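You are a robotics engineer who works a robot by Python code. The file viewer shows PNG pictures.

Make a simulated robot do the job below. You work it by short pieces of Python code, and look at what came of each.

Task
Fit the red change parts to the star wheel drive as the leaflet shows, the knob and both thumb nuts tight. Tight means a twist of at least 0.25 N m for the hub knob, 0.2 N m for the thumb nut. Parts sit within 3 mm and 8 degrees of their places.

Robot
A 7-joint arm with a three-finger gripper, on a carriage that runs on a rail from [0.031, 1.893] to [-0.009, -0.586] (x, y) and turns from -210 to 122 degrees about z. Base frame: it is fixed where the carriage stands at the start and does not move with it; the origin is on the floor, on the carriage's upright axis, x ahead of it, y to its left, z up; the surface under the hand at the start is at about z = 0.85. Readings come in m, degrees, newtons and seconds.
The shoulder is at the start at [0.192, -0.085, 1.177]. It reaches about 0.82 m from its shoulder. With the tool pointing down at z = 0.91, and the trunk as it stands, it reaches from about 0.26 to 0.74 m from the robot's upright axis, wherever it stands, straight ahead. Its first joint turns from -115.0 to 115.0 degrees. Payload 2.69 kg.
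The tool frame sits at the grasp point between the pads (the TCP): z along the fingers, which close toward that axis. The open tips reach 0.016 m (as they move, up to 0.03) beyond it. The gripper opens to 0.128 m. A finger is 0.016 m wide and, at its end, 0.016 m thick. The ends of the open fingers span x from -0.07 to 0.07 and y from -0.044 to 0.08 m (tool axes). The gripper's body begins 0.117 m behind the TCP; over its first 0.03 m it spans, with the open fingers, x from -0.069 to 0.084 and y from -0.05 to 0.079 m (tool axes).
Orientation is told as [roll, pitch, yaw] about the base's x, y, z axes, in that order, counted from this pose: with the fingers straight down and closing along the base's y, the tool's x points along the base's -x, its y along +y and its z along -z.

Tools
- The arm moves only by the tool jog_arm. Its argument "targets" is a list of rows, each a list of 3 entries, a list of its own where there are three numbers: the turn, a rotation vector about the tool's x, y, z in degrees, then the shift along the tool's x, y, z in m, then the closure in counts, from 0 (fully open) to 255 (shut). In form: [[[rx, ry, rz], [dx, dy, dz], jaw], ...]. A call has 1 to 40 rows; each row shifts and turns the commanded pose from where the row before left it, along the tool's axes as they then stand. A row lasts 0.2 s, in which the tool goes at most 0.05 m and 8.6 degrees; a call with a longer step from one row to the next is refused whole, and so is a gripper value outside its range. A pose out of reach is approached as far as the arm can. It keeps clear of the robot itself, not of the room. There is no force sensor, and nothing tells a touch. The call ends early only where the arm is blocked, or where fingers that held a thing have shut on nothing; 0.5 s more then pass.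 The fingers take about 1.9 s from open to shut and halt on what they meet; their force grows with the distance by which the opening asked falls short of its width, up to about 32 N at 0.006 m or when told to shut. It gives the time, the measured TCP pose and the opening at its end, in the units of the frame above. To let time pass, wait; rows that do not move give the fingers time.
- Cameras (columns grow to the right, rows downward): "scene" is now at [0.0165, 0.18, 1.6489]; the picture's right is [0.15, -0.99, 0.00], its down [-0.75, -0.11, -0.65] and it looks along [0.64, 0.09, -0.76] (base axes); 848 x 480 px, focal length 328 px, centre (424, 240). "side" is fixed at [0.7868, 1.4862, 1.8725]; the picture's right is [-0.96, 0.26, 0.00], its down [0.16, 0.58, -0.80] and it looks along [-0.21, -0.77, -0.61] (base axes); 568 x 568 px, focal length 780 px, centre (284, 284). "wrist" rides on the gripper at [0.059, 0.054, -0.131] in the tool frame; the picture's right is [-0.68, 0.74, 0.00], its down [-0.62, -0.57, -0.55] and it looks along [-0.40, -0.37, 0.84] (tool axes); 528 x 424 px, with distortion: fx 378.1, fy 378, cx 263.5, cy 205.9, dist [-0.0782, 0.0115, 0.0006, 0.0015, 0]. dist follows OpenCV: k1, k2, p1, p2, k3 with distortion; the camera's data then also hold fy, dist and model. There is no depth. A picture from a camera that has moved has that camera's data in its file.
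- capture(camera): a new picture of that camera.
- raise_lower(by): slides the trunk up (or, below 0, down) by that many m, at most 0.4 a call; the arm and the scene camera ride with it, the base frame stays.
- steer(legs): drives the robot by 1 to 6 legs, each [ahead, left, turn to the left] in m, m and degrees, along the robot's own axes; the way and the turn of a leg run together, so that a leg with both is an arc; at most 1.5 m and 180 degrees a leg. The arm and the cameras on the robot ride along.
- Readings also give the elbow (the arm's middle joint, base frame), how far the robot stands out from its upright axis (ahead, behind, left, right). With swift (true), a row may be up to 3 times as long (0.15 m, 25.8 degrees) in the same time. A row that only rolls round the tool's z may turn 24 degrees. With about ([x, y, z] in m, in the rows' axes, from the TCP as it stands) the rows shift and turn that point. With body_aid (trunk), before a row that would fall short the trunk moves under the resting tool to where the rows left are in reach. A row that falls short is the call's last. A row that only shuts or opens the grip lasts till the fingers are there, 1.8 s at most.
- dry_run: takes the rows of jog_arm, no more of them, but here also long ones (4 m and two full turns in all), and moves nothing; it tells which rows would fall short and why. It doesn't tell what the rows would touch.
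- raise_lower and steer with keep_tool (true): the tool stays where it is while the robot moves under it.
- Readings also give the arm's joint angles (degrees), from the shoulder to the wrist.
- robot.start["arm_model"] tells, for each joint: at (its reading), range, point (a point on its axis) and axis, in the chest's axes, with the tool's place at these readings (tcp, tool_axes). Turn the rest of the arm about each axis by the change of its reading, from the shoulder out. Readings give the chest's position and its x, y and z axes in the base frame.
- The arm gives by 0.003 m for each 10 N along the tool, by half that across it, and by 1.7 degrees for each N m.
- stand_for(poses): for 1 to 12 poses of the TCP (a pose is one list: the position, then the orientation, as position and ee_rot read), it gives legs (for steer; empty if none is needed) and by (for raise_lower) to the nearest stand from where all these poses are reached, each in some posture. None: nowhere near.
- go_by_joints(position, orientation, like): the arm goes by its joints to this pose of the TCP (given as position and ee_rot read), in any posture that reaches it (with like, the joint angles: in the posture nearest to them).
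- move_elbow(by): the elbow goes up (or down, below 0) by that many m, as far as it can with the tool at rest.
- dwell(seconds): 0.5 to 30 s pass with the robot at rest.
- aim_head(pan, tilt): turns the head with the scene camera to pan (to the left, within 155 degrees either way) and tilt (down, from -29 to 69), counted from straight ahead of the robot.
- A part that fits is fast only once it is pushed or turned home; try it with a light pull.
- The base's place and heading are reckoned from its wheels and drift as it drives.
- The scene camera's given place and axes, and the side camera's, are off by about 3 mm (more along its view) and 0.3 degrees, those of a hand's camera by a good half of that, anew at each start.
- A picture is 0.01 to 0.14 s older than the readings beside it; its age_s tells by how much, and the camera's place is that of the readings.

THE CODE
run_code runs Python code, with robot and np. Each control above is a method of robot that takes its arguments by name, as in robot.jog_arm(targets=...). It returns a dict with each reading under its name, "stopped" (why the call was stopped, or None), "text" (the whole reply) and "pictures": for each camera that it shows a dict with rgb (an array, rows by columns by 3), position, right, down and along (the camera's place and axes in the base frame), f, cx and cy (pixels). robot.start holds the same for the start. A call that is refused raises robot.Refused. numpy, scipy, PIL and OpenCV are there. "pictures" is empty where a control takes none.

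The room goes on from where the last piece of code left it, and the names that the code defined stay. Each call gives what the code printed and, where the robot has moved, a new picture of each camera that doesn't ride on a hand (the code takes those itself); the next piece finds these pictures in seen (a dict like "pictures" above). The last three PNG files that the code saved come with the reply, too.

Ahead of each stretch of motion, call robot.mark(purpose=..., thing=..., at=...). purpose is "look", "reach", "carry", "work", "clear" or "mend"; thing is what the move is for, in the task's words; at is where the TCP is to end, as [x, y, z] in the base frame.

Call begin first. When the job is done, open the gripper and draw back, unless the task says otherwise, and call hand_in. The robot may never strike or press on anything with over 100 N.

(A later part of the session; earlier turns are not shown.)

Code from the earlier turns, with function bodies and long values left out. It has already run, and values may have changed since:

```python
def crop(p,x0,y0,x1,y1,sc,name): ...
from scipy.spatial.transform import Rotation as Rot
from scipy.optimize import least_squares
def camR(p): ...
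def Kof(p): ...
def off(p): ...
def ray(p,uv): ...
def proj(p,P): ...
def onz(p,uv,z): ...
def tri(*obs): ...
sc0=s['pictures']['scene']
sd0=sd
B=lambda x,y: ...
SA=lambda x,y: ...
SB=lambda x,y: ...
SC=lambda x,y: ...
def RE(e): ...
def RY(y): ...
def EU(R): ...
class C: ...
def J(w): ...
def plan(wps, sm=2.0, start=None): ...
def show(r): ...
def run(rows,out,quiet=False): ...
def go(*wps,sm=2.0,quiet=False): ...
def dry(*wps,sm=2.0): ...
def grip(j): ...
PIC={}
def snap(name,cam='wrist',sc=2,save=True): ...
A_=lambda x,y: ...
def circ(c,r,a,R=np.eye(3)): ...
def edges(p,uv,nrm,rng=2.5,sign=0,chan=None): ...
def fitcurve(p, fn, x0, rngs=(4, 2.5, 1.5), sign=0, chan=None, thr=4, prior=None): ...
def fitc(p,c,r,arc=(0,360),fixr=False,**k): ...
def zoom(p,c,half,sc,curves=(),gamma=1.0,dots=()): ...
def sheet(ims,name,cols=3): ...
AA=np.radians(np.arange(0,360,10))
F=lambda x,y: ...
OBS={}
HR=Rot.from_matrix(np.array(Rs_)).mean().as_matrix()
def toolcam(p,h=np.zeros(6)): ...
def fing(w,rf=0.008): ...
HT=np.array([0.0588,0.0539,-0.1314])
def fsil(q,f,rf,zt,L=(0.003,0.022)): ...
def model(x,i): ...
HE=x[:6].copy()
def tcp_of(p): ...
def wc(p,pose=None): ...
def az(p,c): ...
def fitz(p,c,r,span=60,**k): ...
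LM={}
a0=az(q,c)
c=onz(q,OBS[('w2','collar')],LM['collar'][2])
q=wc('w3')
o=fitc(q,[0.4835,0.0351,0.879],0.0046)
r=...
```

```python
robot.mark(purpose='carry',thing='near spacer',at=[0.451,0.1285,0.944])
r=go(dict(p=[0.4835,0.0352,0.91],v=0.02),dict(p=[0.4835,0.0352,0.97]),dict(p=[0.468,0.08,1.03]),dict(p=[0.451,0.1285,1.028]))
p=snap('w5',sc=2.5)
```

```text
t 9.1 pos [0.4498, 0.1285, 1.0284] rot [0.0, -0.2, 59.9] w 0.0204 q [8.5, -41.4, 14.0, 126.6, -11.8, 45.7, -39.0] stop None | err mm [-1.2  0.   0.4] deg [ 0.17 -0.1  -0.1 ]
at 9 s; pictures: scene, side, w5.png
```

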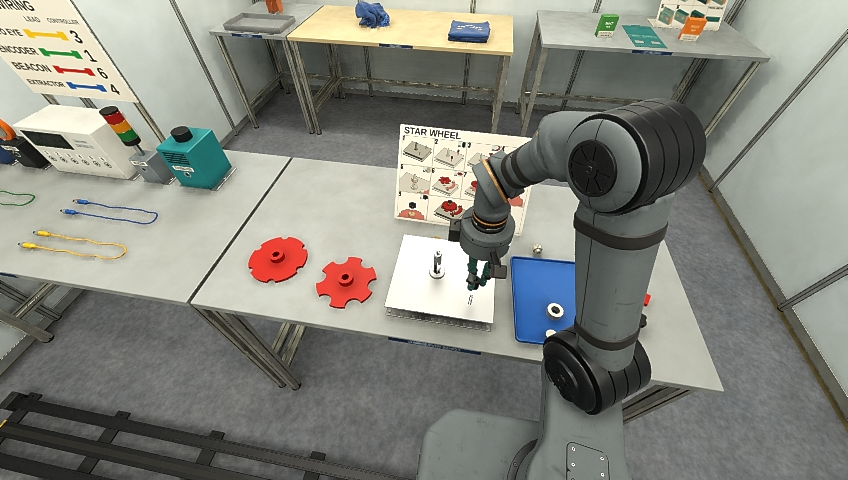

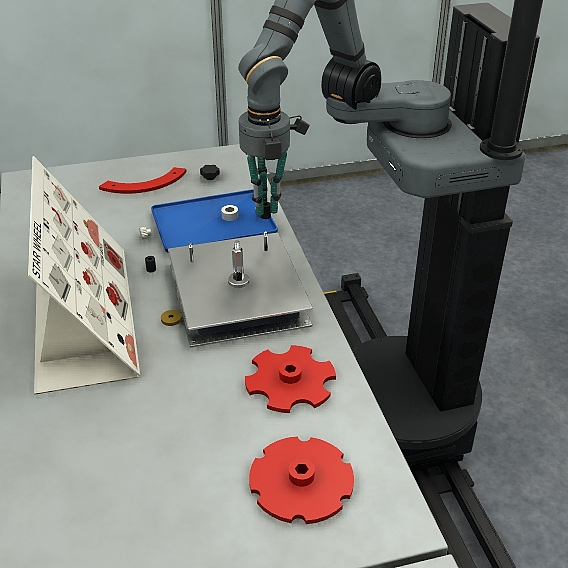

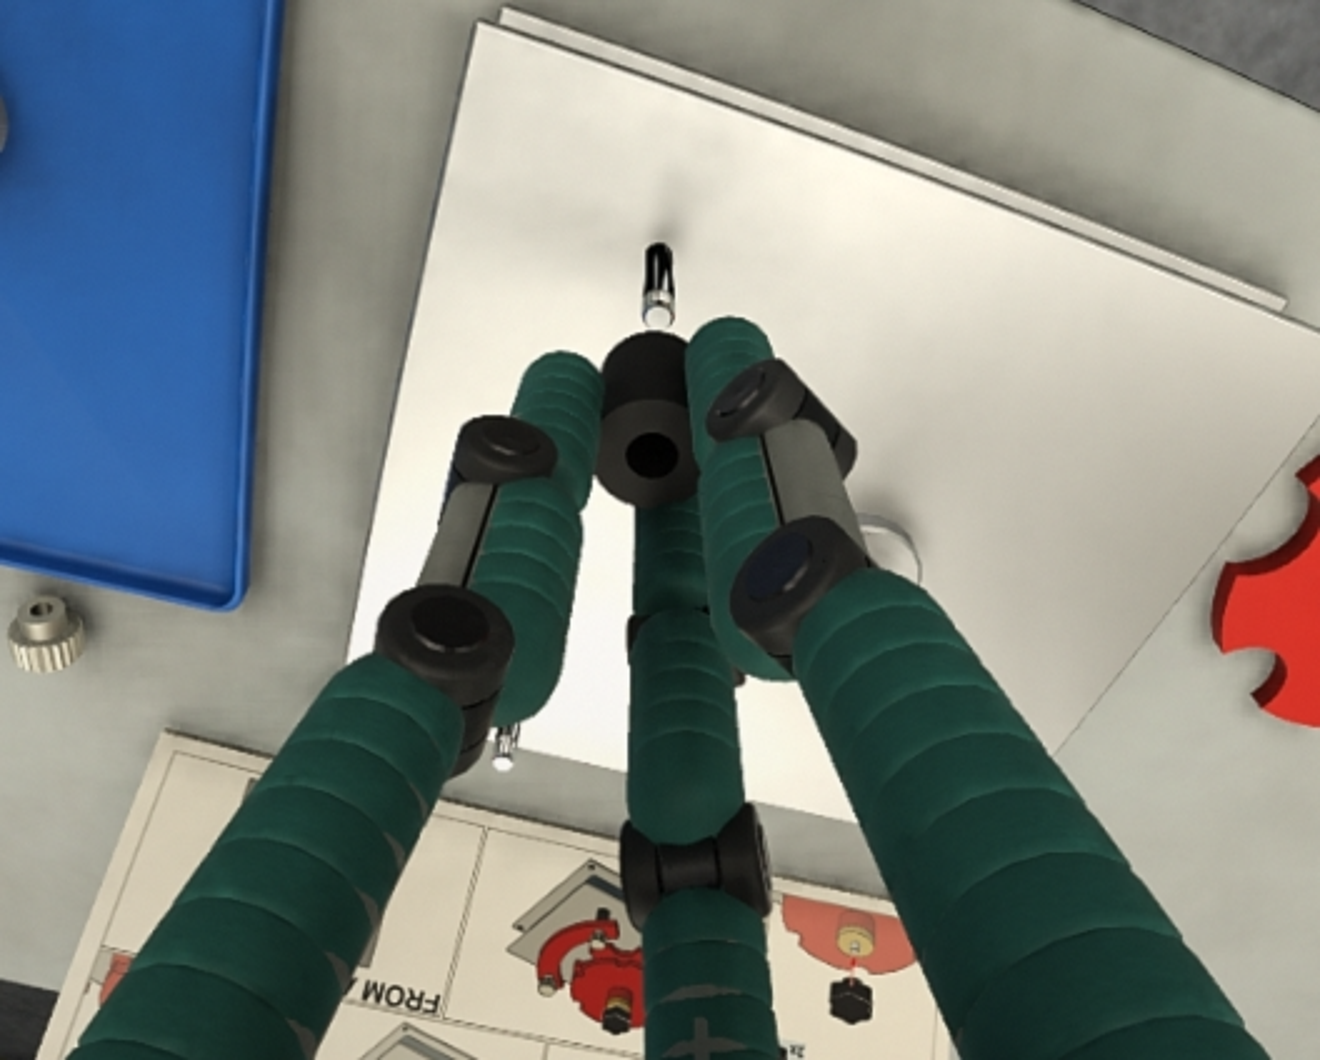

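```python
def foot(q,c,r=0.004,span=75,**k):
    a0=az(q,c);return fitc(q,c,r,arc=(a0-span,a0+span),fixr=True,**k)
ims=[]
def addc(k,nm,uv,z,r,half=16,**kw):
    q=wc(k);c,rr,u,e,n=fitc(q,onz(q,uv,z),r,**{'rngs':(1.5,1,1),**kw});OBS[(k,nm)]=u;print(k,nm,c,round(rr*2e3,2),u,e,n);ims.append(zoom(q,u,half,320/2/half,[circ(c,rr,AA)]));return c
def addf(k,nm,c,r=0.004,half=16,**kw):
    q=wc(k);c,rr,u,e,n=foot(q,c,r,**kw);OBS[(k,nm)]=u;print(k,nm,c,u,e,n);ims.append(zoom(q,u,half,320/2/half,[circ(c,rr,AA)]));return c
addc('w1','studN',(392.3,77.1),0.949,0.003,fixr=True)
addc('w2','studN',(520.6,196.6),0.949,0.003,fixr=True)
addc('w5','studN',F(658,317),0.949,0.003)
addc('w5','studF',F(503,764),0.949,0.003,fixr=True)
addc('w1','studF',F(795,558),0.949,0.003,fixr=True)
for k in('w1','w2','w3','w4','w5'): addf(k,'footN',[0.4515,0.1285,0.899])
for k in('w1','w2','w3','w4'): addf(k,'footF',[0.615,0.126,0.899])
addc('w3','spN',(260.6,177.9),0.879,0.0046)
addc('w1','shaft',(386+524/7,134+587/7),1.0,0.004)
sheet(ims,'a.png',4)
```

```text
w1 studN [0.4511 0.1298 0.949 ] 6.0 [392.4727  77.4255] 0.16 61
w2 studN [0.4507 0.1285 0.949 ] 6.0 [521.5795 197.4593] 0.1 40
w5 studN [0.4519 0.1287 0.949 ] 6.08 [263.2067 127.6242] 0.13 57
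w5 studF [0.613  0.1262 0.949 ] 6.0 [201.0918 305.6724] 0.12 72
w1 studF [0.6126 0.1271 0.949 ] 6.0 [318.3768 223.6324] 0.11 48
w1 footN [0.4515 0.1313 0.899 ] [378.6559  64.8638] 0.13 47
w2 footN [0.4537 0.1306 0.899 ] [467.6396 152.1927] 0.37 50
w3 footN [0.4525 0.1309 0.899 ] [511.1108 201.9291] 0.08 71
w4 footN [0.4517 0.1309 0.899 ] [511.0937 200.4406] 0.28 43
w5 footN [0.453  0.1293 0.899 ] [263.4936 102.8597] 0.1 72
w1 footF [0.6154 0.1285 0.899 ] [313.5497 200.7111] 0.26 64
w2 footF [0.6159 0.1288 0.899 ] [338.6246 341.4421] 0.06 65
w3 footF [0.616  0.1282 0.899 ] [339.6513 407.9842] 0.22 72
w4 footF [0.618  0.1312 0.899 ] [342.7041 409.4602] 0.21 42
w3 spN [0.4838 0.0346 0.879 ] 9.16 [260.6306 177.9362] 0.01 72
w1 shaft [0.5351 0.2277 1.    ] 8.63 [460.9151 217.6234] 0.14 72
at 9 s; pictures: a.png
```

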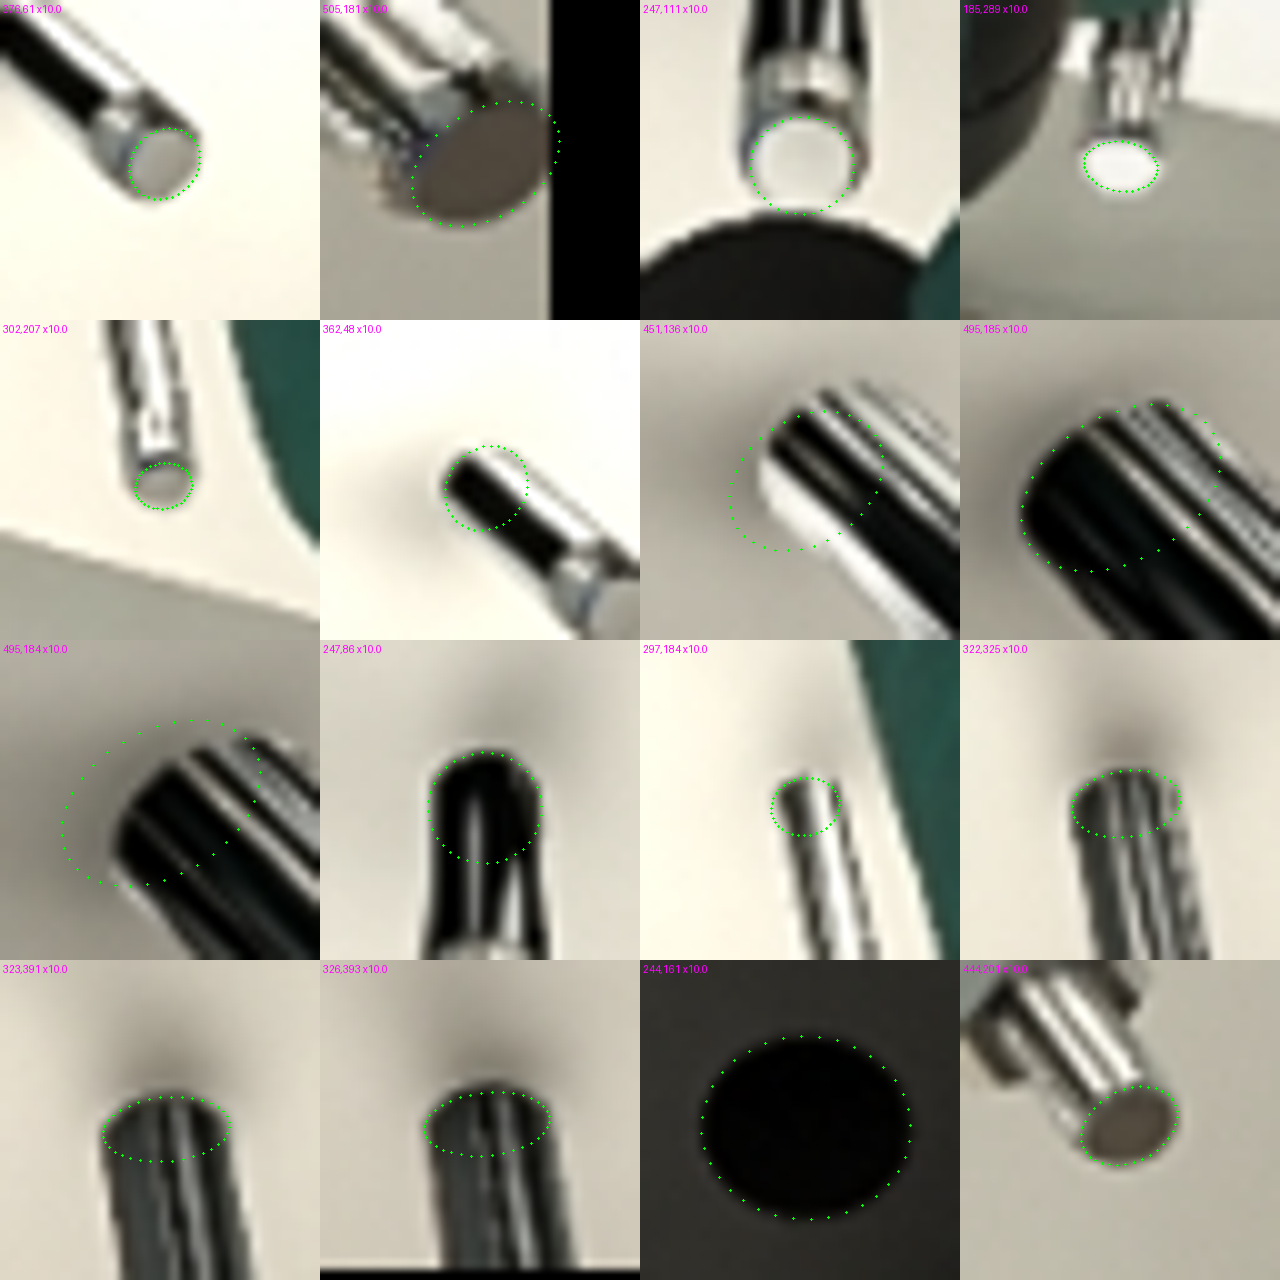

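```python
for k in [('w2','footN'),('w4','footN'),('w4','footF')]: OBS.pop(k,None)
HE0=HE.copy();SIG={}
VERT=[('studN','footN'),('studF','footF')];LEVEL=[('studN','studF'),('footN','footF'),('spN','spF')]
LM.update(studN=np.array([.4515,.129,.949]),studF=np.array([.613,.127,.949]),footN=np.array([.4515,.129,.899]),footF=np.array([.613,.127,.899]),shaft=np.array([.534,.226,1.0]))
def he_of(y):
    dR=Rot.from_rotvec(y[3:]);piv=np.array([0,0,0.02]);t=piv+dR.apply(HT+HE0[:3]-piv)+np.r_[y[:2],0]
    return np.r_[t-HT,(dR*Rot.from_rotvec(HE0[3:])).as_rotvec()]
def ba(verbose=True):
    global HE
    ks=sorted({k for k,_ in OBS});ls=sorted({l for _,l in OBS});base={k:tcp_of(PIC[k]) for k in ks}
    L0=np.array([LM[l] for l in ls])
    def un(x): return x[:6],x[6:6+6*len(ks)].reshape(-1,6),L0+x[6+6*len(ks):].reshape(-1,3)
    def pose(k,d): return base[k][0]+d[:3],Rot.from_rotvec(d[3:]).as_matrix()@base[k][1]
    by={k:[l for kk,l in OBS if kk==k] for k in ks}
    def f(x):
        global HE
        h,D,L=un(x);HE=he_of(h);o=[]
        for k,d in zip(ks,D):
            q=wc(k,pose(k,d));o.append(((proj(q,L[[ls.index(l) for l in by[k]]])-[OBS[(k,l)] for l in by[k]])/np.array([[SIG.get((k,l),0.25)] for l in by[k]])).ravel())
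        o+=[h[:3]/0.0003,h[3:]/0.0025,(D[:,:3]/0.0006).ravel(),(D[:,3:]/0.0012).ravel(),((L-L0)/0.02).ravel()]
        o+=[(L[ls.index(a)]-L[ls.index(b)])[:2]/5e-5 for a,b in VERT if a in ls and b in ls]+[(L[ls.index(a)]-L[ls.index(b)])[2:]/5e-5 for a,b in LEVEL if a in ls and b in ls]
        return np.concatenate(o)
    res=least_squares(f,np.zeros(6+6*len(ks)+3*len(ls)),x_scale=1e-3);h,D,L=un(res.x);HE=he_of(h)
    for k,d in zip(ks,D): PIC[k]['pose']=pose(k,d)
    for l,v in zip(ls,L): LM[l]=v
    e=np.linalg.norm(res.fun[:2*len(OBS)].reshape(-1,2),axis=1);names=[(k,l) for k in ks for l in by[k]]
    print('HE',HE*1e3,'rms',np.sqrt((e**2).mean()),'worst',[(names[i],round(e[i],1)) for i in np.argsort(-e)[:3]])
    if verbose:
        for k,d in zip(ks,D): print(k,np.round(d*1e3,1),'vs cmd',np.round((PIC[k]['pose'][0]-PIC[k]['cmd'][0])*1e3,1),np.round(Rot.from_matrix(PIC[k]['pose'][1]@PIC[k]['cmd'][1].T).as_rotvec()*1e3,1))
        for l in ls: print(l,LM[l])
ba()
q=toolcam(PIC['w5'],HE)
o=fitc(q,[0,0,0.0135],0.0046);print(o)
for z in (0.012,0.013,0.014): print(z,onz(q,o[2],z),foot(q,[0,0,z+0.03],0.011,span=40)[0])
```

```text
HE [ 0.7222  1.5473  0.0472  1.5777 -0.6017 -2.8128] rms 0.5202787878711133 worst [(('w1', 'footF'), np.float64(1.4)), (('w1', 'studF'), np.float64(0.7)), (('w5', 'studN'), np.float64(0.7))]
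w1 [ 0.2 -0.4 -0.2 -0.5  0.2 -0.5] vs cmd [-1.1 -0.3  1.3] [-1.2 -1.6 -1.2]
w2 [ 0.6 -0.3 -0.2 -0.1 -0.2  0.5] vs cmd [ 0.7 -0.8 -1. ] [-0.3 -2.3 -0.6]
w3 [-0.2 -0.1  0.7  0.3 -0.5 -0.3] vs cmd [0.6 0.3 2.5] [-4.4 -2.8 -1.4]
w5 [-0.6  0.8 -0.3  0.1  0.3  0.1] vs cmd [-1.6 -0.1  0.9] [ 2.4 -0.9 -1.7]
collar [ 0.4845 -0.1045  0.8722]
footF [0.6143 0.127  0.9008]
footN [0.4519 0.1297 0.9008]
shaft [0.5351 0.2261 1.0006]
spF [0.6983 0.0628 0.8803]
spN [0.4832 0.0344 0.8803]
studF [0.6143 0.127  0.9471]
studN [0.4519 0.1297 0.9471]
(array([-0.0005, -0.0013,  0.0135]), np.float64(0.004626297564598288), array([260.8842, 182.4081]), np.float64(0.01), 72)
0.012 [ 0.0001 -0.0007  0.012 ] [-0.     -0.0007  0.042 ]
0.013 [-0.0003 -0.0011  0.013 ] [-0.0003 -0.001   0.043 ]
0.014 [-0.0007 -0.0015  0.014 ] [-0.0006 -0.0012  0.044 ]
at 9 s; pictures: none, as the robot has not moved
```

```python
held=np.array([-0.0002,-0.001,0.043])
tg=LM['studN']+[0,0,0.004]-C.R@held
r=go(dict(p=tg+[0.0005,0,0],v=0.02))
snap('w6',save=False);ims=[]
c=addf('w6','footN',LM['footN']);q=wc('w6');d=c-(q['tcp']+q['R']@held);print('offset',d)
sheet([zoom(q,(262,150),50,8,[circ(c,0.004,AA)])],'a.png')
```

```text
t 10.2 pos [0.4512, 0.13, 0.9947] rot [0.0, -0.2, 59.9] w 0.021 q [8.7, -41.8, 19.6, 129.1, -9.1, 36.1, -36.3] stop None | err mm [-0.2 -0.   0.6] deg [ 0.17 -0.1  -0.1 ]
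w6 footN [0.4528 0.1301 0.9008] [262.1361 118.3099] 0.11 72
offset [ 0.0004  0.0004 -0.0504]
at 10 s; pictures: scene, side, a.png
```

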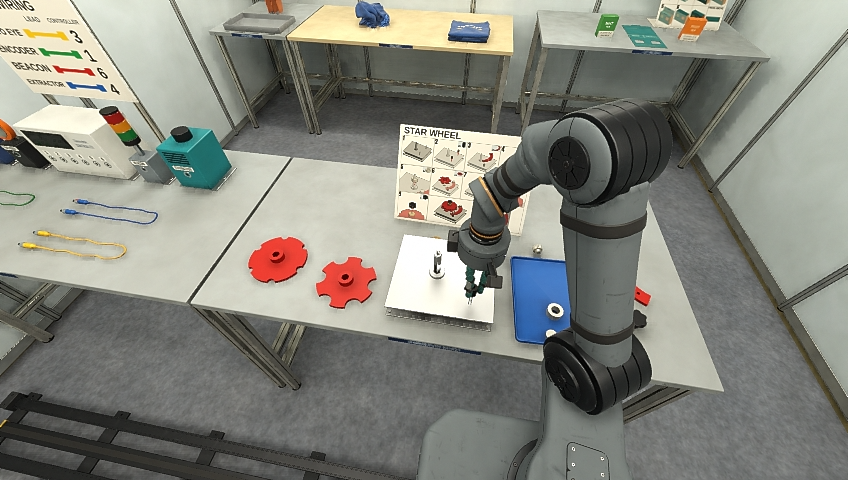

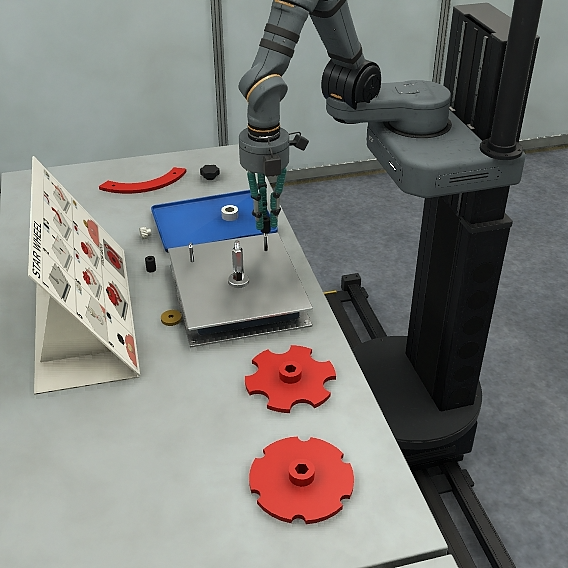

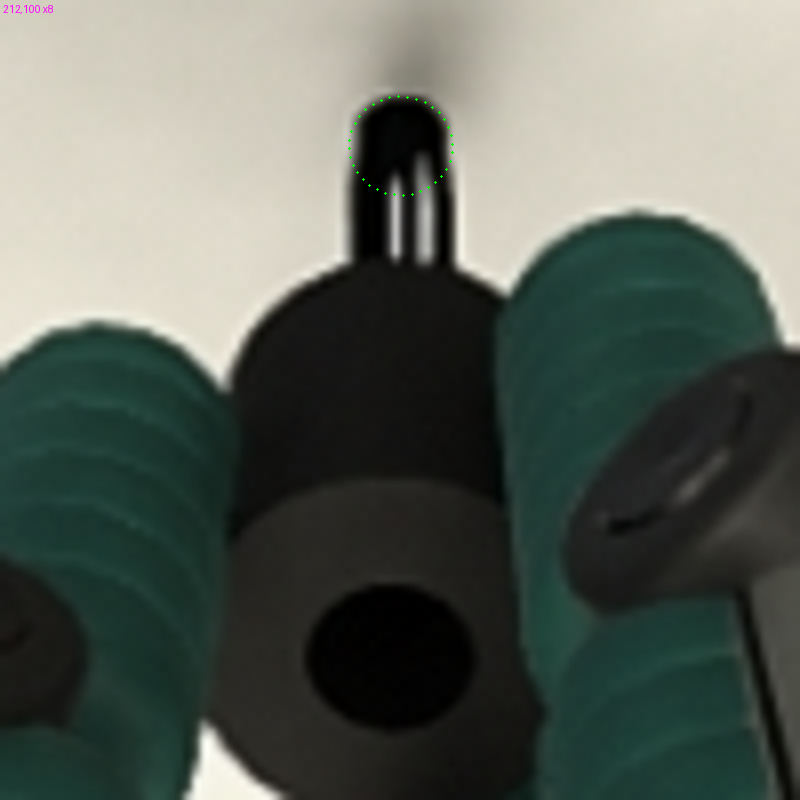

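```python
r=go(dict(p=C.p+[0.0003,0.0003,-0.003],v=0.006),dict(p=C.p+[0.0003,0.0003,-0.010],v=0.006),sm=1)
snap('w7',save=False);o=fitc(toolcam(PIC['w7'],HE),[0,-0.001,0.0135],0.0046);print(o)
if np.linalg.norm(o[2]-[260.88,182.41])<1.0 and r['position'][2]-C.p[2]<0.0022:
    r=go(dict(p=[C.p[0],C.p[1],0.944],v=0.014))
snap('w8',sc=2.5);print(fitc(toolcam(PIC['w8'],HE),[0,-0.001,0.0135],0.0046))
```

```text
t 11.1 pos [0.4512, 0.1313, 0.9842] rot [0.1, -0.2, 59.9] w 0.021 q [8.8, -41.7, 21.6, 129.3, -8.3, 33.7, -35.9] stop None | err mm [-0.5  1.   0.1] deg [ 0.22 -0.01 -0.1 ]
(array([-0.0005, -0.0013,  0.0135]), np.float64(0.00461764301720254), array([260.8265, 182.3662]), np.float64(0.03), 72)
t 12.4 pos [0.4499, 0.1307, 0.9451] rot [0.0, -0.2, 60.1] w 0.021 q [9.3, -42.5, 28.7, 131.1, -5.6, 23.2, -32.9] stop None | err mm [-1.8  0.4  1.1] deg [ 0.17 -0.1   0.1 ]
(array([-0.0004, -0.0013,  0.0135]), np.float64(0.004613099497141877), array([260.7285, 182.2635]), np.float64(0.1), 58)
at 12 s; pictures: scene, side, w8.png
```

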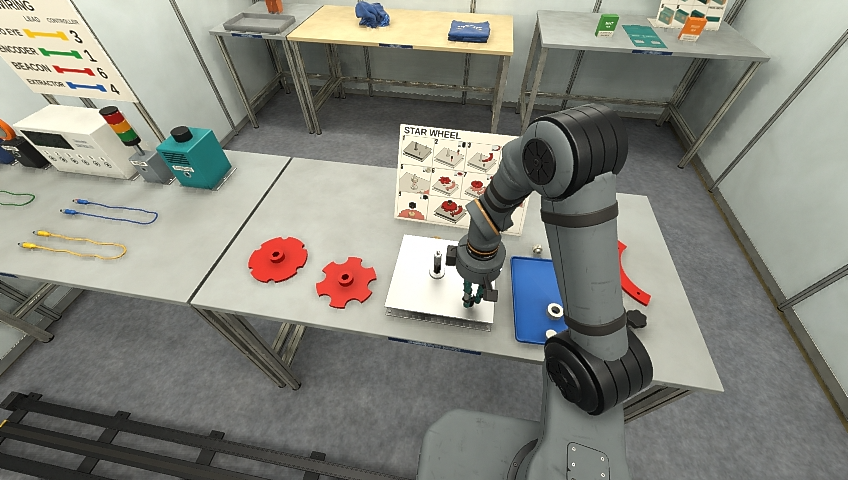

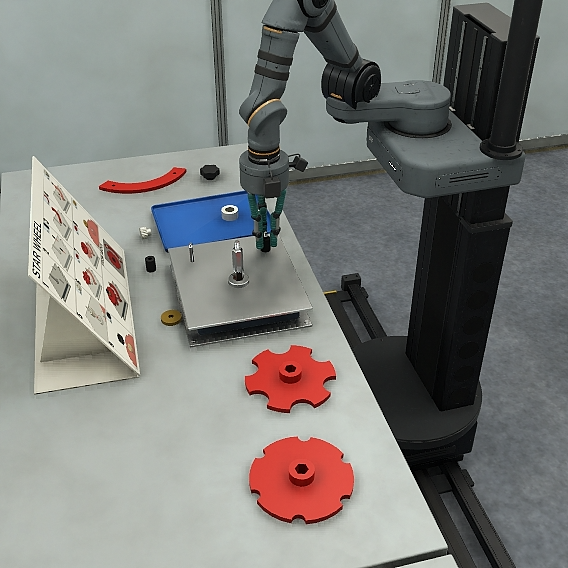

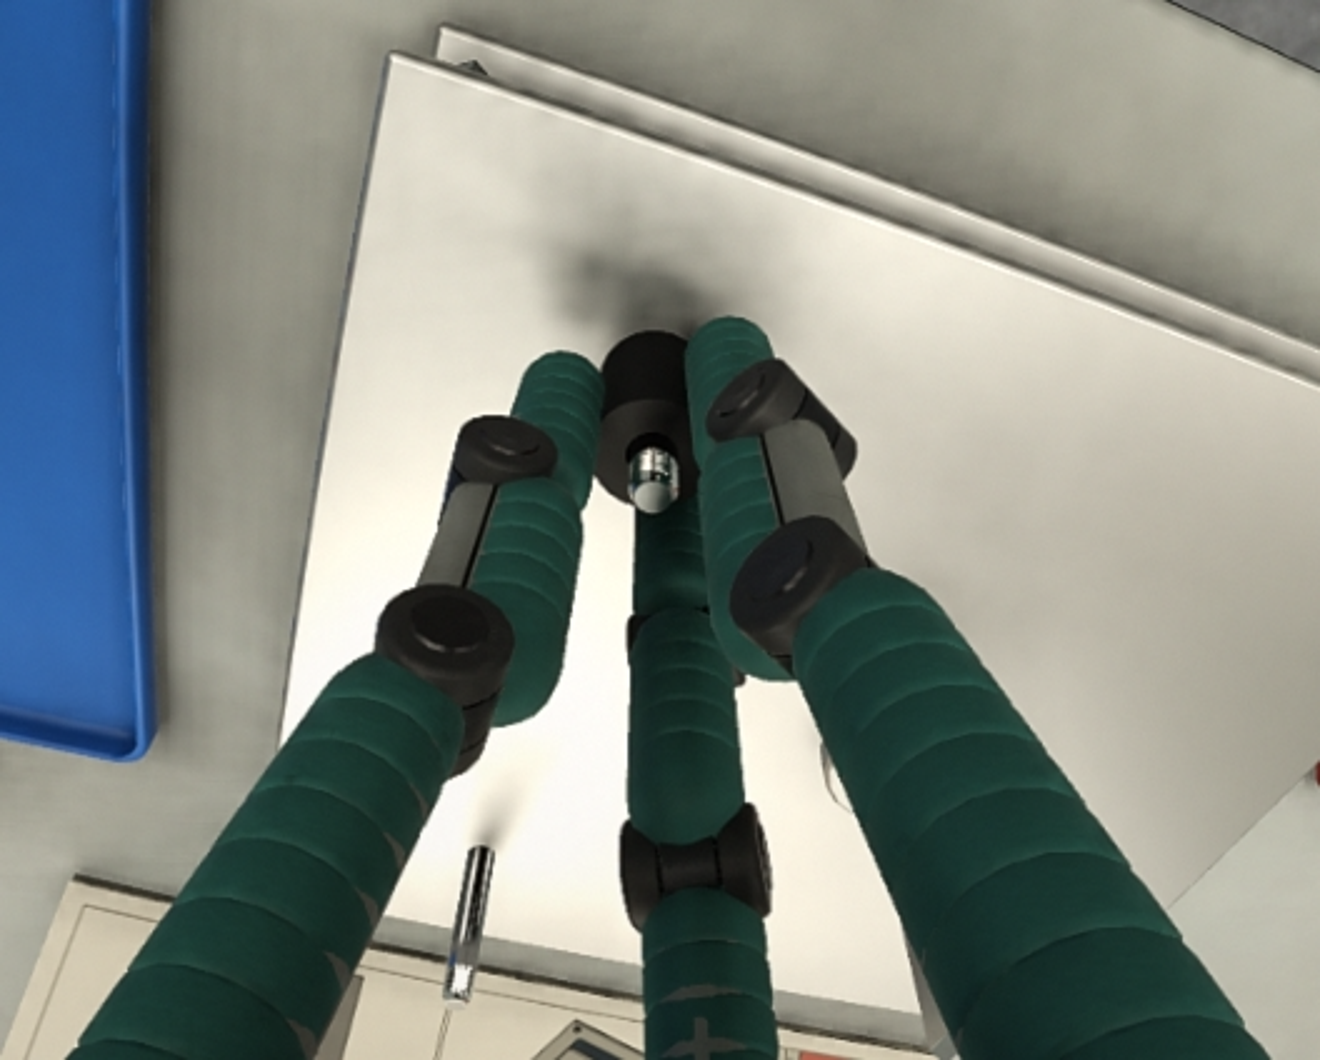

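```python
ims=[];addc('w8','studN',F(653,496),0.947,0.003)
robot.mark(purpose='clear',thing='near spacer',at=[C.p[0],C.p[1],0.99])
grip(J(0.036))
robot.mark(purpose='reach',thing='far spacer',at=[0.6985,0.063,0.891])
r=go(dict(p=[C.p[0],C.p[1],1.0]),dict(p=[0.52,0.11,1.015],R=RY(52),v=0.045),dict(p=[0.685,0.065,1.0],R=RY(30),v=0.045),dict(p=[0.6985,0.063,0.945]))
snap('w9',sc=2.5);c=addc('w9','spF',proj(wc('w9'),LM['spF'])[0],0.8803,0.0046,rngs=(4,2,1));print(c-wc('w9')['tcp'])
```

```text
w8 studN [0.4519 0.1298 0.947 ] 6.0 [261.1789 199.0754] 0.11 67
t 13.2 pos [0.45, 0.1306, 0.9451] rot [0.0, -0.2, 60.1] w 0.0355 q [9.3, -42.5, 28.7, 131.1, -5.6, 23.1, -32.8] stop None | err mm [-1.7  0.3  1.1] deg [ 0.17 -0.1   0.1 ]
t 15.9 pos [0.6982, 0.063, 0.9463] rot [0.0, -0.1, 30.2] w 0.0355 q [3.7, -12.3, 60.2, 59.1, -19.7, 71.3, -41.3] stop None | err mm [-0.3  0.   1.3] deg [ 0.05 -0.09  0.2 ]
w9 spF [0.6973 0.0632 0.8803] 9.11 [263.5929 131.4494] 0.01 72
[-0.0015  0.0008 -0.065 ]
at 16 s; pictures: scene, side, w9.png
```

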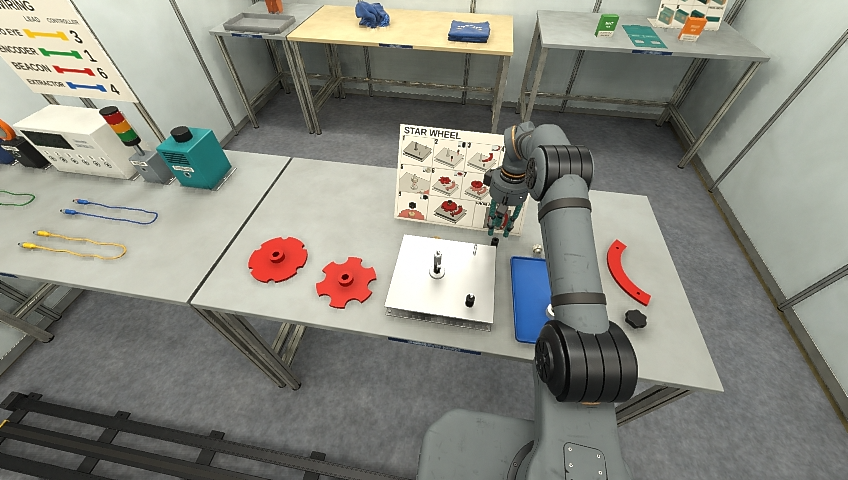

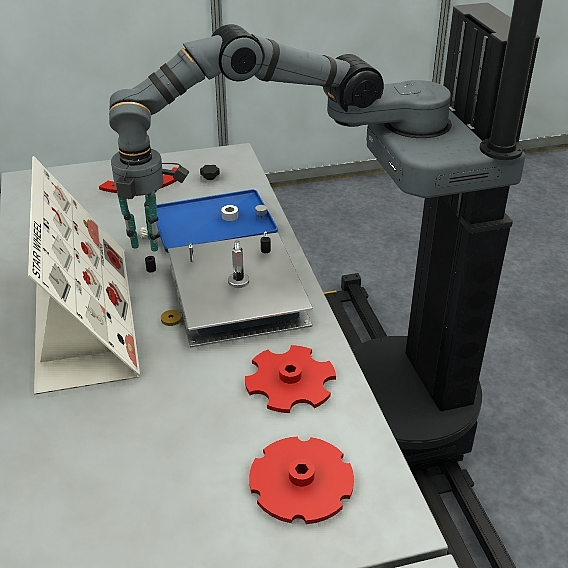

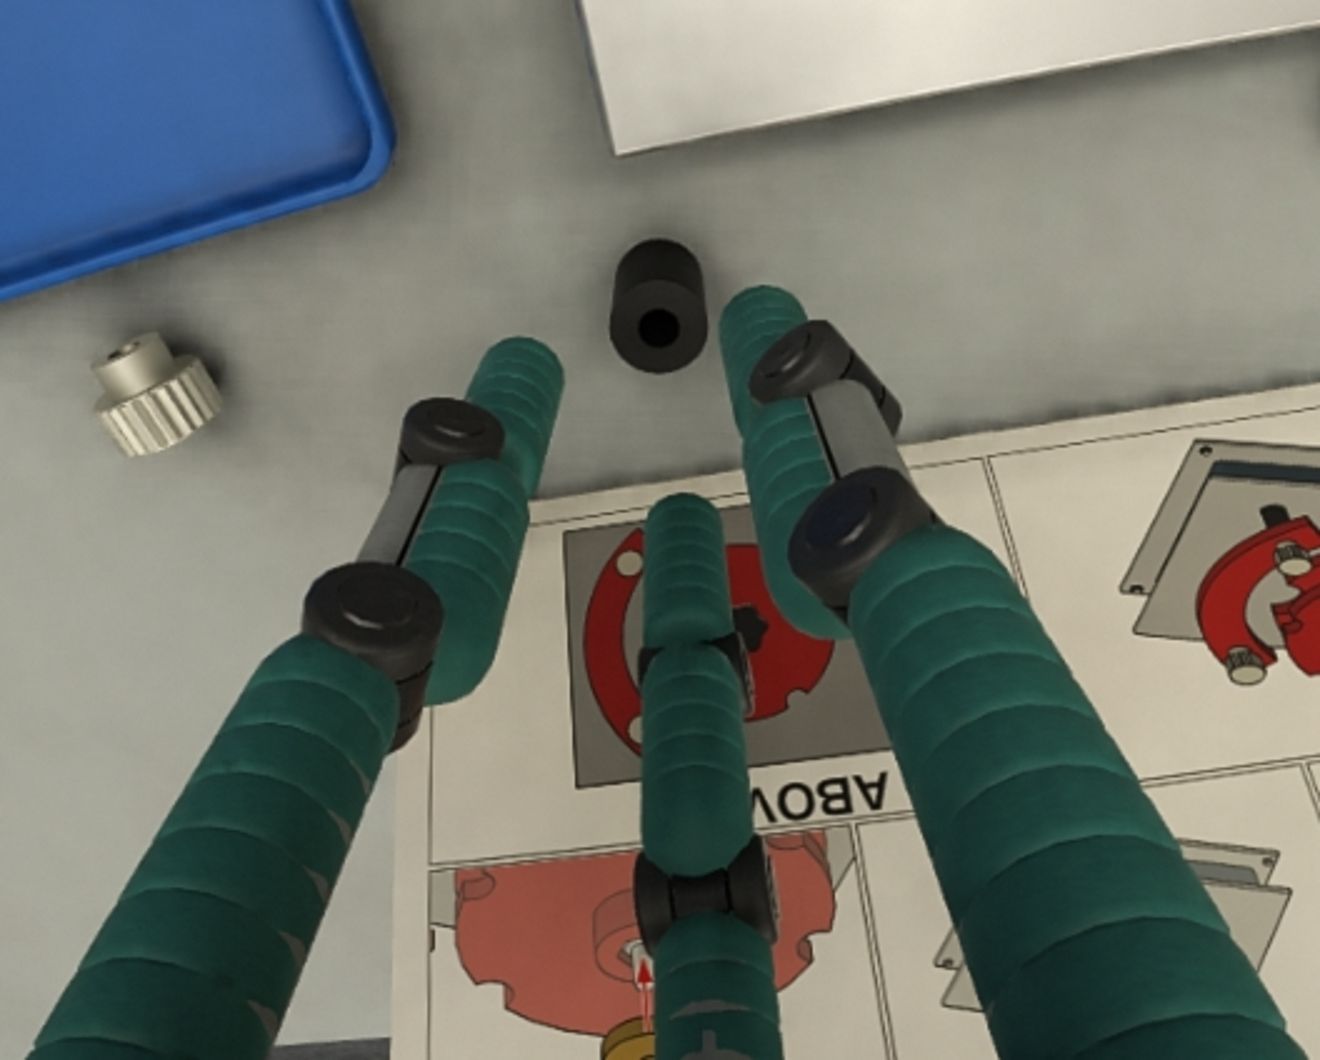

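```python
r=go(dict(p=[0.6972,0.0636,0.92],v=0.02),dict(p=[0.6972,0.0636,0.890],v=0.02))
snap('w10',save=False);c=addc('w10','spF',proj(wc('w10'),LM['spF'])[0],0.8803,0.0046,rngs=(4,2,1));print(c-wc('w10')['tcp'])
zh=wc('w10')['tcp'][2]-0.8803
grip(255)
robot.mark(purpose='carry',thing='far spacer',at=[0.6143,0.127,0.941])
r=go(dict(p=[0.6972,0.0636,0.965]),dict(p=[0.66,0.092,1.025]),dict(p=[0.6143,0.127,1.023]))
snap('w11',sc=2.5);ims=[]
o=fitc(toolcam(PIC['w11'],HE),[0,0,zh],0.0046);print(o);held=o[0]+[0,0,0.03];uref=o[2]
q=wc('w11');c1=addc('w11','studF',proj(q,LM['studF'])[0],0.9471,0.003,rngs=(3,1.5,1),fixr=True);c2=addf('w11','footF',LM['footF'])
print(c1-q['tcp']-q['R']@held,c2-q['tcp']-q['R']@held)
sheet(ims,'a.png')
```

```text
t 17.3 pos [0.6971, 0.0625, 0.8897] rot [0.0, -0.1, 30.3] w 0.0355 q [4.0, -12.7, 66.2, 60.3, -16.9, 62.5, -38.3] stop None | err mm [-0.1 -1.1 -0.3] deg [ 0.05 -0.09  0.3 ]
w10 spF [0.6983 0.0626 0.8803] 9.15 [263.1104 185.8697] 0.06 72
[ 0.0007  0.0002 -0.0094]
t 18.2 pos [0.6971, 0.0624, 0.8898] rot [0.0, -0.1, 30.3] w 0.0209 q [4.0, -12.7, 66.2, 60.3, -16.9, 62.5, -38.3] stop None | err mm [-0.1 -1.2 -0.2] deg [ 0.05 -0.09  0.3 ]
t 20.3 pos [0.6153, 0.1263, 1.0244] rot [-0.1, -0.1, 30.3] w 0.0205 q [2.1, -20.7, 38.0, 85.1, -18.2, 66.6, -29.8] stop None | err mm [ 1.  -0.7  1.4] deg [-0.04 -0.14  0.3 ]
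(array([-0.0001, -0.0008,  0.0094]), np.float64(0.004612370223757094), array([261.0178, 185.7902]), np.float64(0.02), 72)
w11 studF [0.6146 0.1267 0.9471] 6.0 [261.5887 124.8401] 0.13 49
w11 footF [0.6146 0.1263 0.9008] [261.5072 100.0198] 0.14 68
[-0.0014  0.0001 -0.0375] [-0.0014 -0.0002 -0.0838]
at 20 s; pictures: scene, side, w11.png, a.png
```

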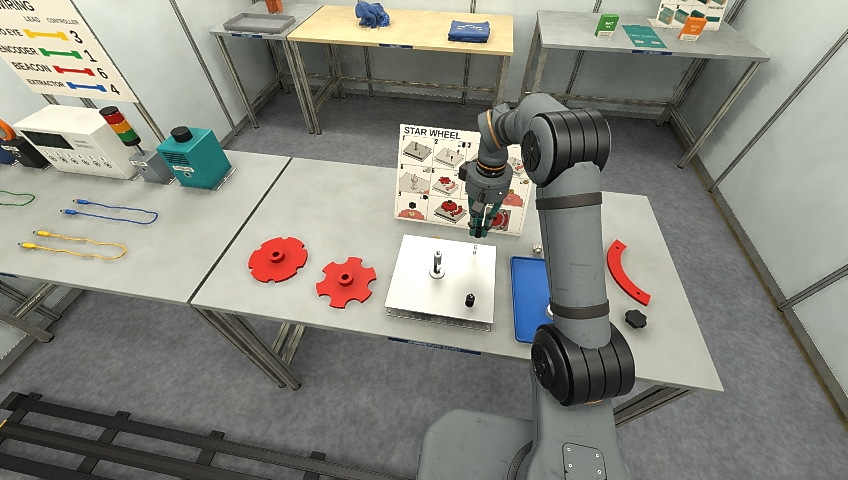

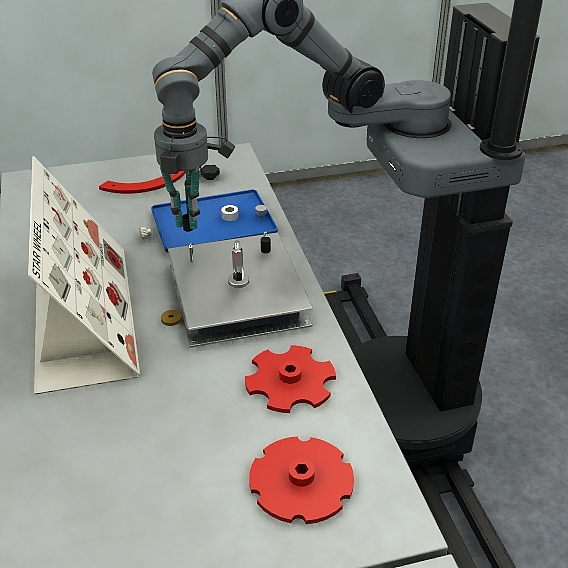

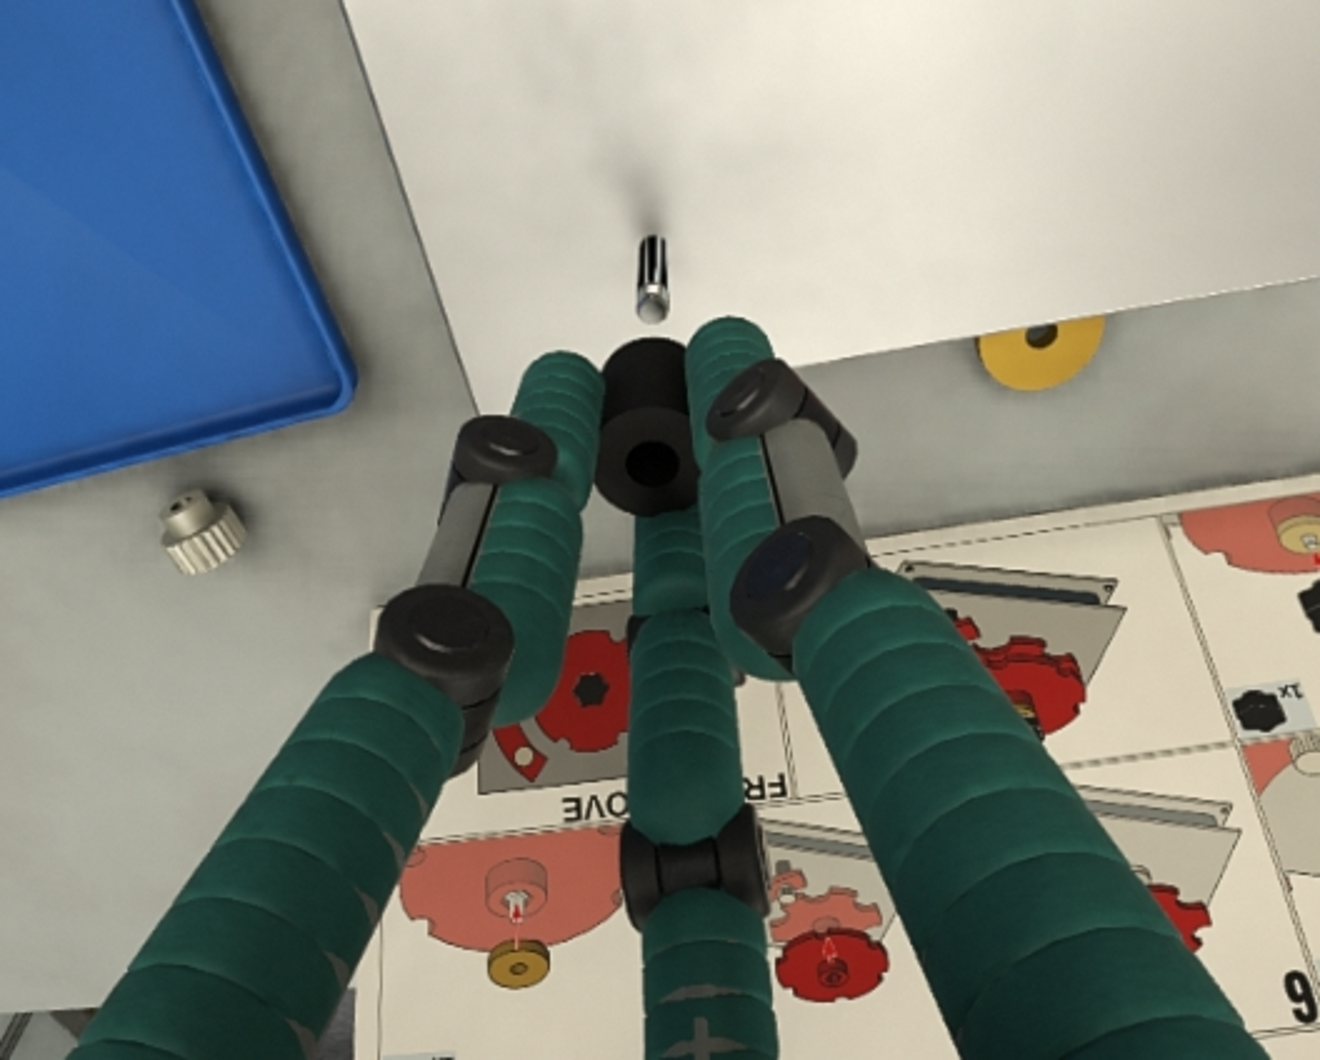

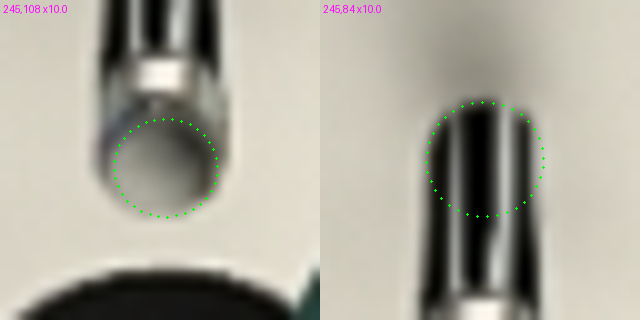

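```python
r=go(dict(p=[0.6132,0.127,0.9905],v=0.02))
snap('w12',save=False);c=addf('w12','footF',LM['footF']);q=wc('w12');d=c-(q['tcp']+q['R']@held);print('offset',d)
if np.linalg.norm(d[:2])<0.002:
    r=go(dict(p=C.p+[d[0],d[1],-0.003],v=0.006),dict(p=C.p+[d[0],d[1],-0.010],v=0.006),sm=1)
    snap('w13',save=False);o=fitc(toolcam(PIC['w13'],HE),held-[0,0,0.03],0.0046);print(o)
    if np.linalg.norm(o[2]-uref)<1.0 and r['position'][2]-C.p[2]<0.0022:
        r=go(dict(p=[C.p[0],C.p[1],0.9405],v=0.014))
snap('w14',sc=1.5)
```

```text
t 21.6 pos [0.6142, 0.1275, 0.9897] rot [0.0, -0.1, 30.3] w 0.0205 q [2.5, -21.3, 41.1, 88.0, -15.9, 59.4, -27.3] stop None | err mm [ 1.   0.5 -0.8] deg [ 0.05 -0.09  0.3 ]
w12 footF [0.6143 0.1266 0.9008] [262.0448 119.2093] 0.01 72
offset [-0.0004  0.0001 -0.0495]
t 22.7 pos [0.6114, 0.1268, 0.9797] rot [0.0, -0.1, 30.2] w 0.0205 q [2.7, -21.5, 42.0, 88.9, -15.3, 57.2, -26.6] stop None | err mm [-1.4 -0.3 -0.8] deg [ 0.05 -0.09  0.2 ]
(array([-0.0001, -0.0008,  0.0094]), np.float64(0.004605193130989258), array([260.9994, 185.7901]), np.float64(0.12), 72)
t 24.0 pos [0.6123, 0.1275, 0.9405] rot [0.0, -0.1, 30.3] w 0.0205 q [3.0, -21.9, 46.9, 90.3, -13.1, 49.8, -24.3] stop None | err mm [-0.5  0.4  0. ] deg [ 0.05 -0.09  0.3 ]
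at 24 s; pictures: scene, side, w14.png
```

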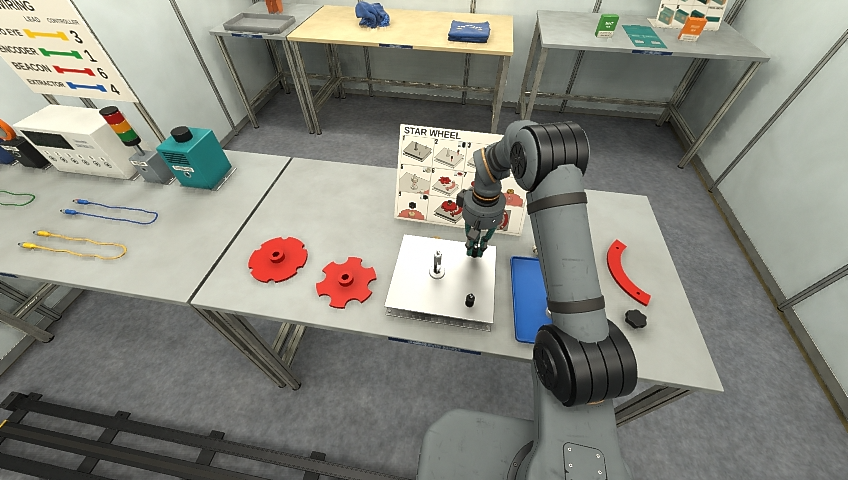

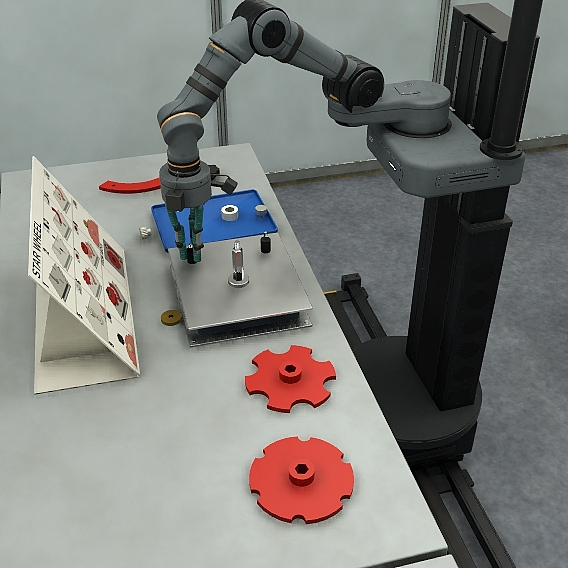

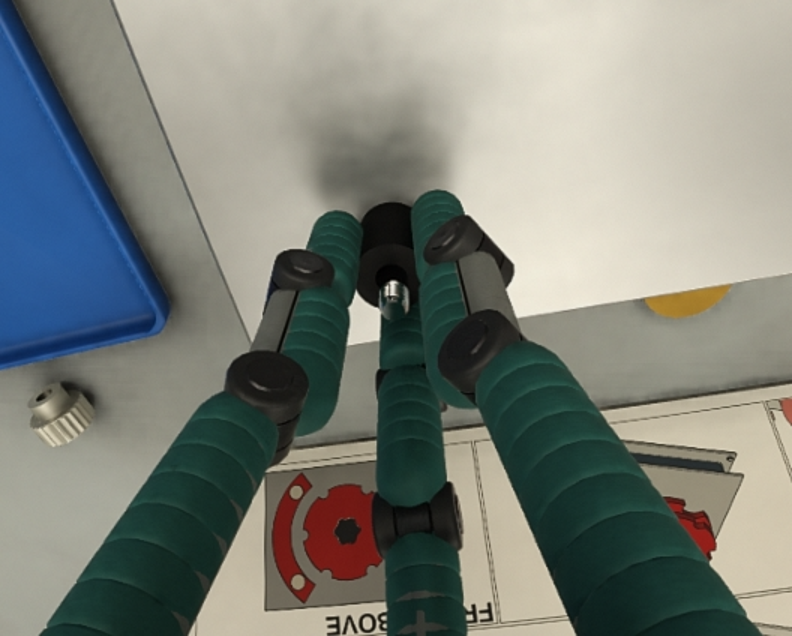

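```python
ba(False);print(LM)
ims=[];q=wc('w0');ZG=0.858
h1=addc('w0','gN',(218,169.5),ZG,0.0047);h2=addc('w0','gF',(301.5,228),ZG,0.0047);print(np.linalg.norm(h1-h2))
m=(h1+h2)/2;u=(h2-h1)/np.linalg.norm(h2-h1);nv=np.array([-u[1],u[0],0]);cc=m-0.0968*nv;a0=np.degrees(np.arctan2(nv[1],nv[0]));print(m,a0)
RED=[1,-0.5,-0.5]
for r_ in(0.111,0.141):
    a=np.radians(a0+np.linspace(-45,45,60))
    print(fitcurve(q,lambda x:(circ(cc,x[0],a),circ(cc,x[0],a+.01)),[r_],chan=RED))
for uv in [(193,158),(201,181),(291,242),(313,243)]:
    d=onz(q,uv,ZG)-cc;print(np.linalg.norm(d),np.degrees(np.arctan2(d[1],d[0]))-a0)
ims=[zoom(q,(252,198),70,3.4,[circ(cc,0.111,a),circ(cc,0.141,a)])]
# lying nut: x = cx,cy (centre of the head's underside), azimuth of bore, Rhead, Hhead, Rboss, Hboss
def nutcurves(x,zt=0.8503):
    ax=np.array([np.cos(x[2]),np.sin(x[2]),0]);Rm=np.stack([np.cross([0,0,1],ax),[0,0,1],ax],1);c=np.array([x[0],x[1],zt+x[3]])
    return [circ(c,x[3],AA,Rm),circ(c-ax*x[4],x[3],AA,Rm),circ(c,x[5],AA,Rm),circ(c+ax*x[6],x[5],AA,Rm),circ(c+ax*x[6],0.004,AA,Rm)]
print(tri((wc('w4'),F(118,890)),(wc('w5'),F(41,609)),(wc('w9'),F(123,350)),(wc('w11'),F(180,505))))
xn=[0.695,-0.069,np.radians(175),0.015,0.012,0.009,0.01]
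for k in('w4','w5','w9','w10','w11'):
    q=wc(k);ims.append(zoom(q,proj(q,[xn[0],xn[1],0.865])[0],40,6,nutcurves(xn)))
sheet(ims,'a.png')
```

```text
HE [ 0.7988  1.4137  0.0239  0.4914 -1.2236 -2.3373] rms 0.5296521123418274 worst [(('w1', 'footF'), np.float64(1.3)), (('w11', 'footF'), np.float64(1.0)), (('w5', 'studN'), np.float64(0.8))]
{'spN': array([0.4831, 0.0345, 0.8808]), 'spF': array([0.6977, 0.0628, 0.8808]), 'collar': array([ 0.4843, -0.1042,  0.8725]), 'studN': array([0.4519, 0.1298, 0.9473]), 'studF': array([0.6141, 0.1269, 0.9473]), 'footN': array([0.4519, 0.1298, 0.9011]), 'footF': array([0.6141, 0.1269, 0.9011]), 'shaft': array([0.5353, 0.2261, 1.0007])}
w0 gN [ 0.5818 -0.3376  0.858 ] 8.73 [218.0191 169.139 ] 0.0 72
w0 gF [ 0.7433 -0.3165  0.858 ] 8.73 [301.3079 228.0658] 0.02 72
0.16294459377919537
[ 0.6626 -0.327   0.858 ] 97.42644149489077
(array([0.1094]), np.float64(0.0017806456605839352), 60)
(array([0.1464]), np.float64(0.18749945284591651), 60)
0.14832080191603825 53.40856039258317
0.11029935064102486 53.82124994283167
0.10966296776446184 -53.30572855563511
0.14560381324750715 -53.32645298176815
(array([ 0.6804, -0.0693,  0.8635]), array([0.0008, 0.0006, 0.0006, 0.0007]))
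at 24 s; pictures: a.png
```

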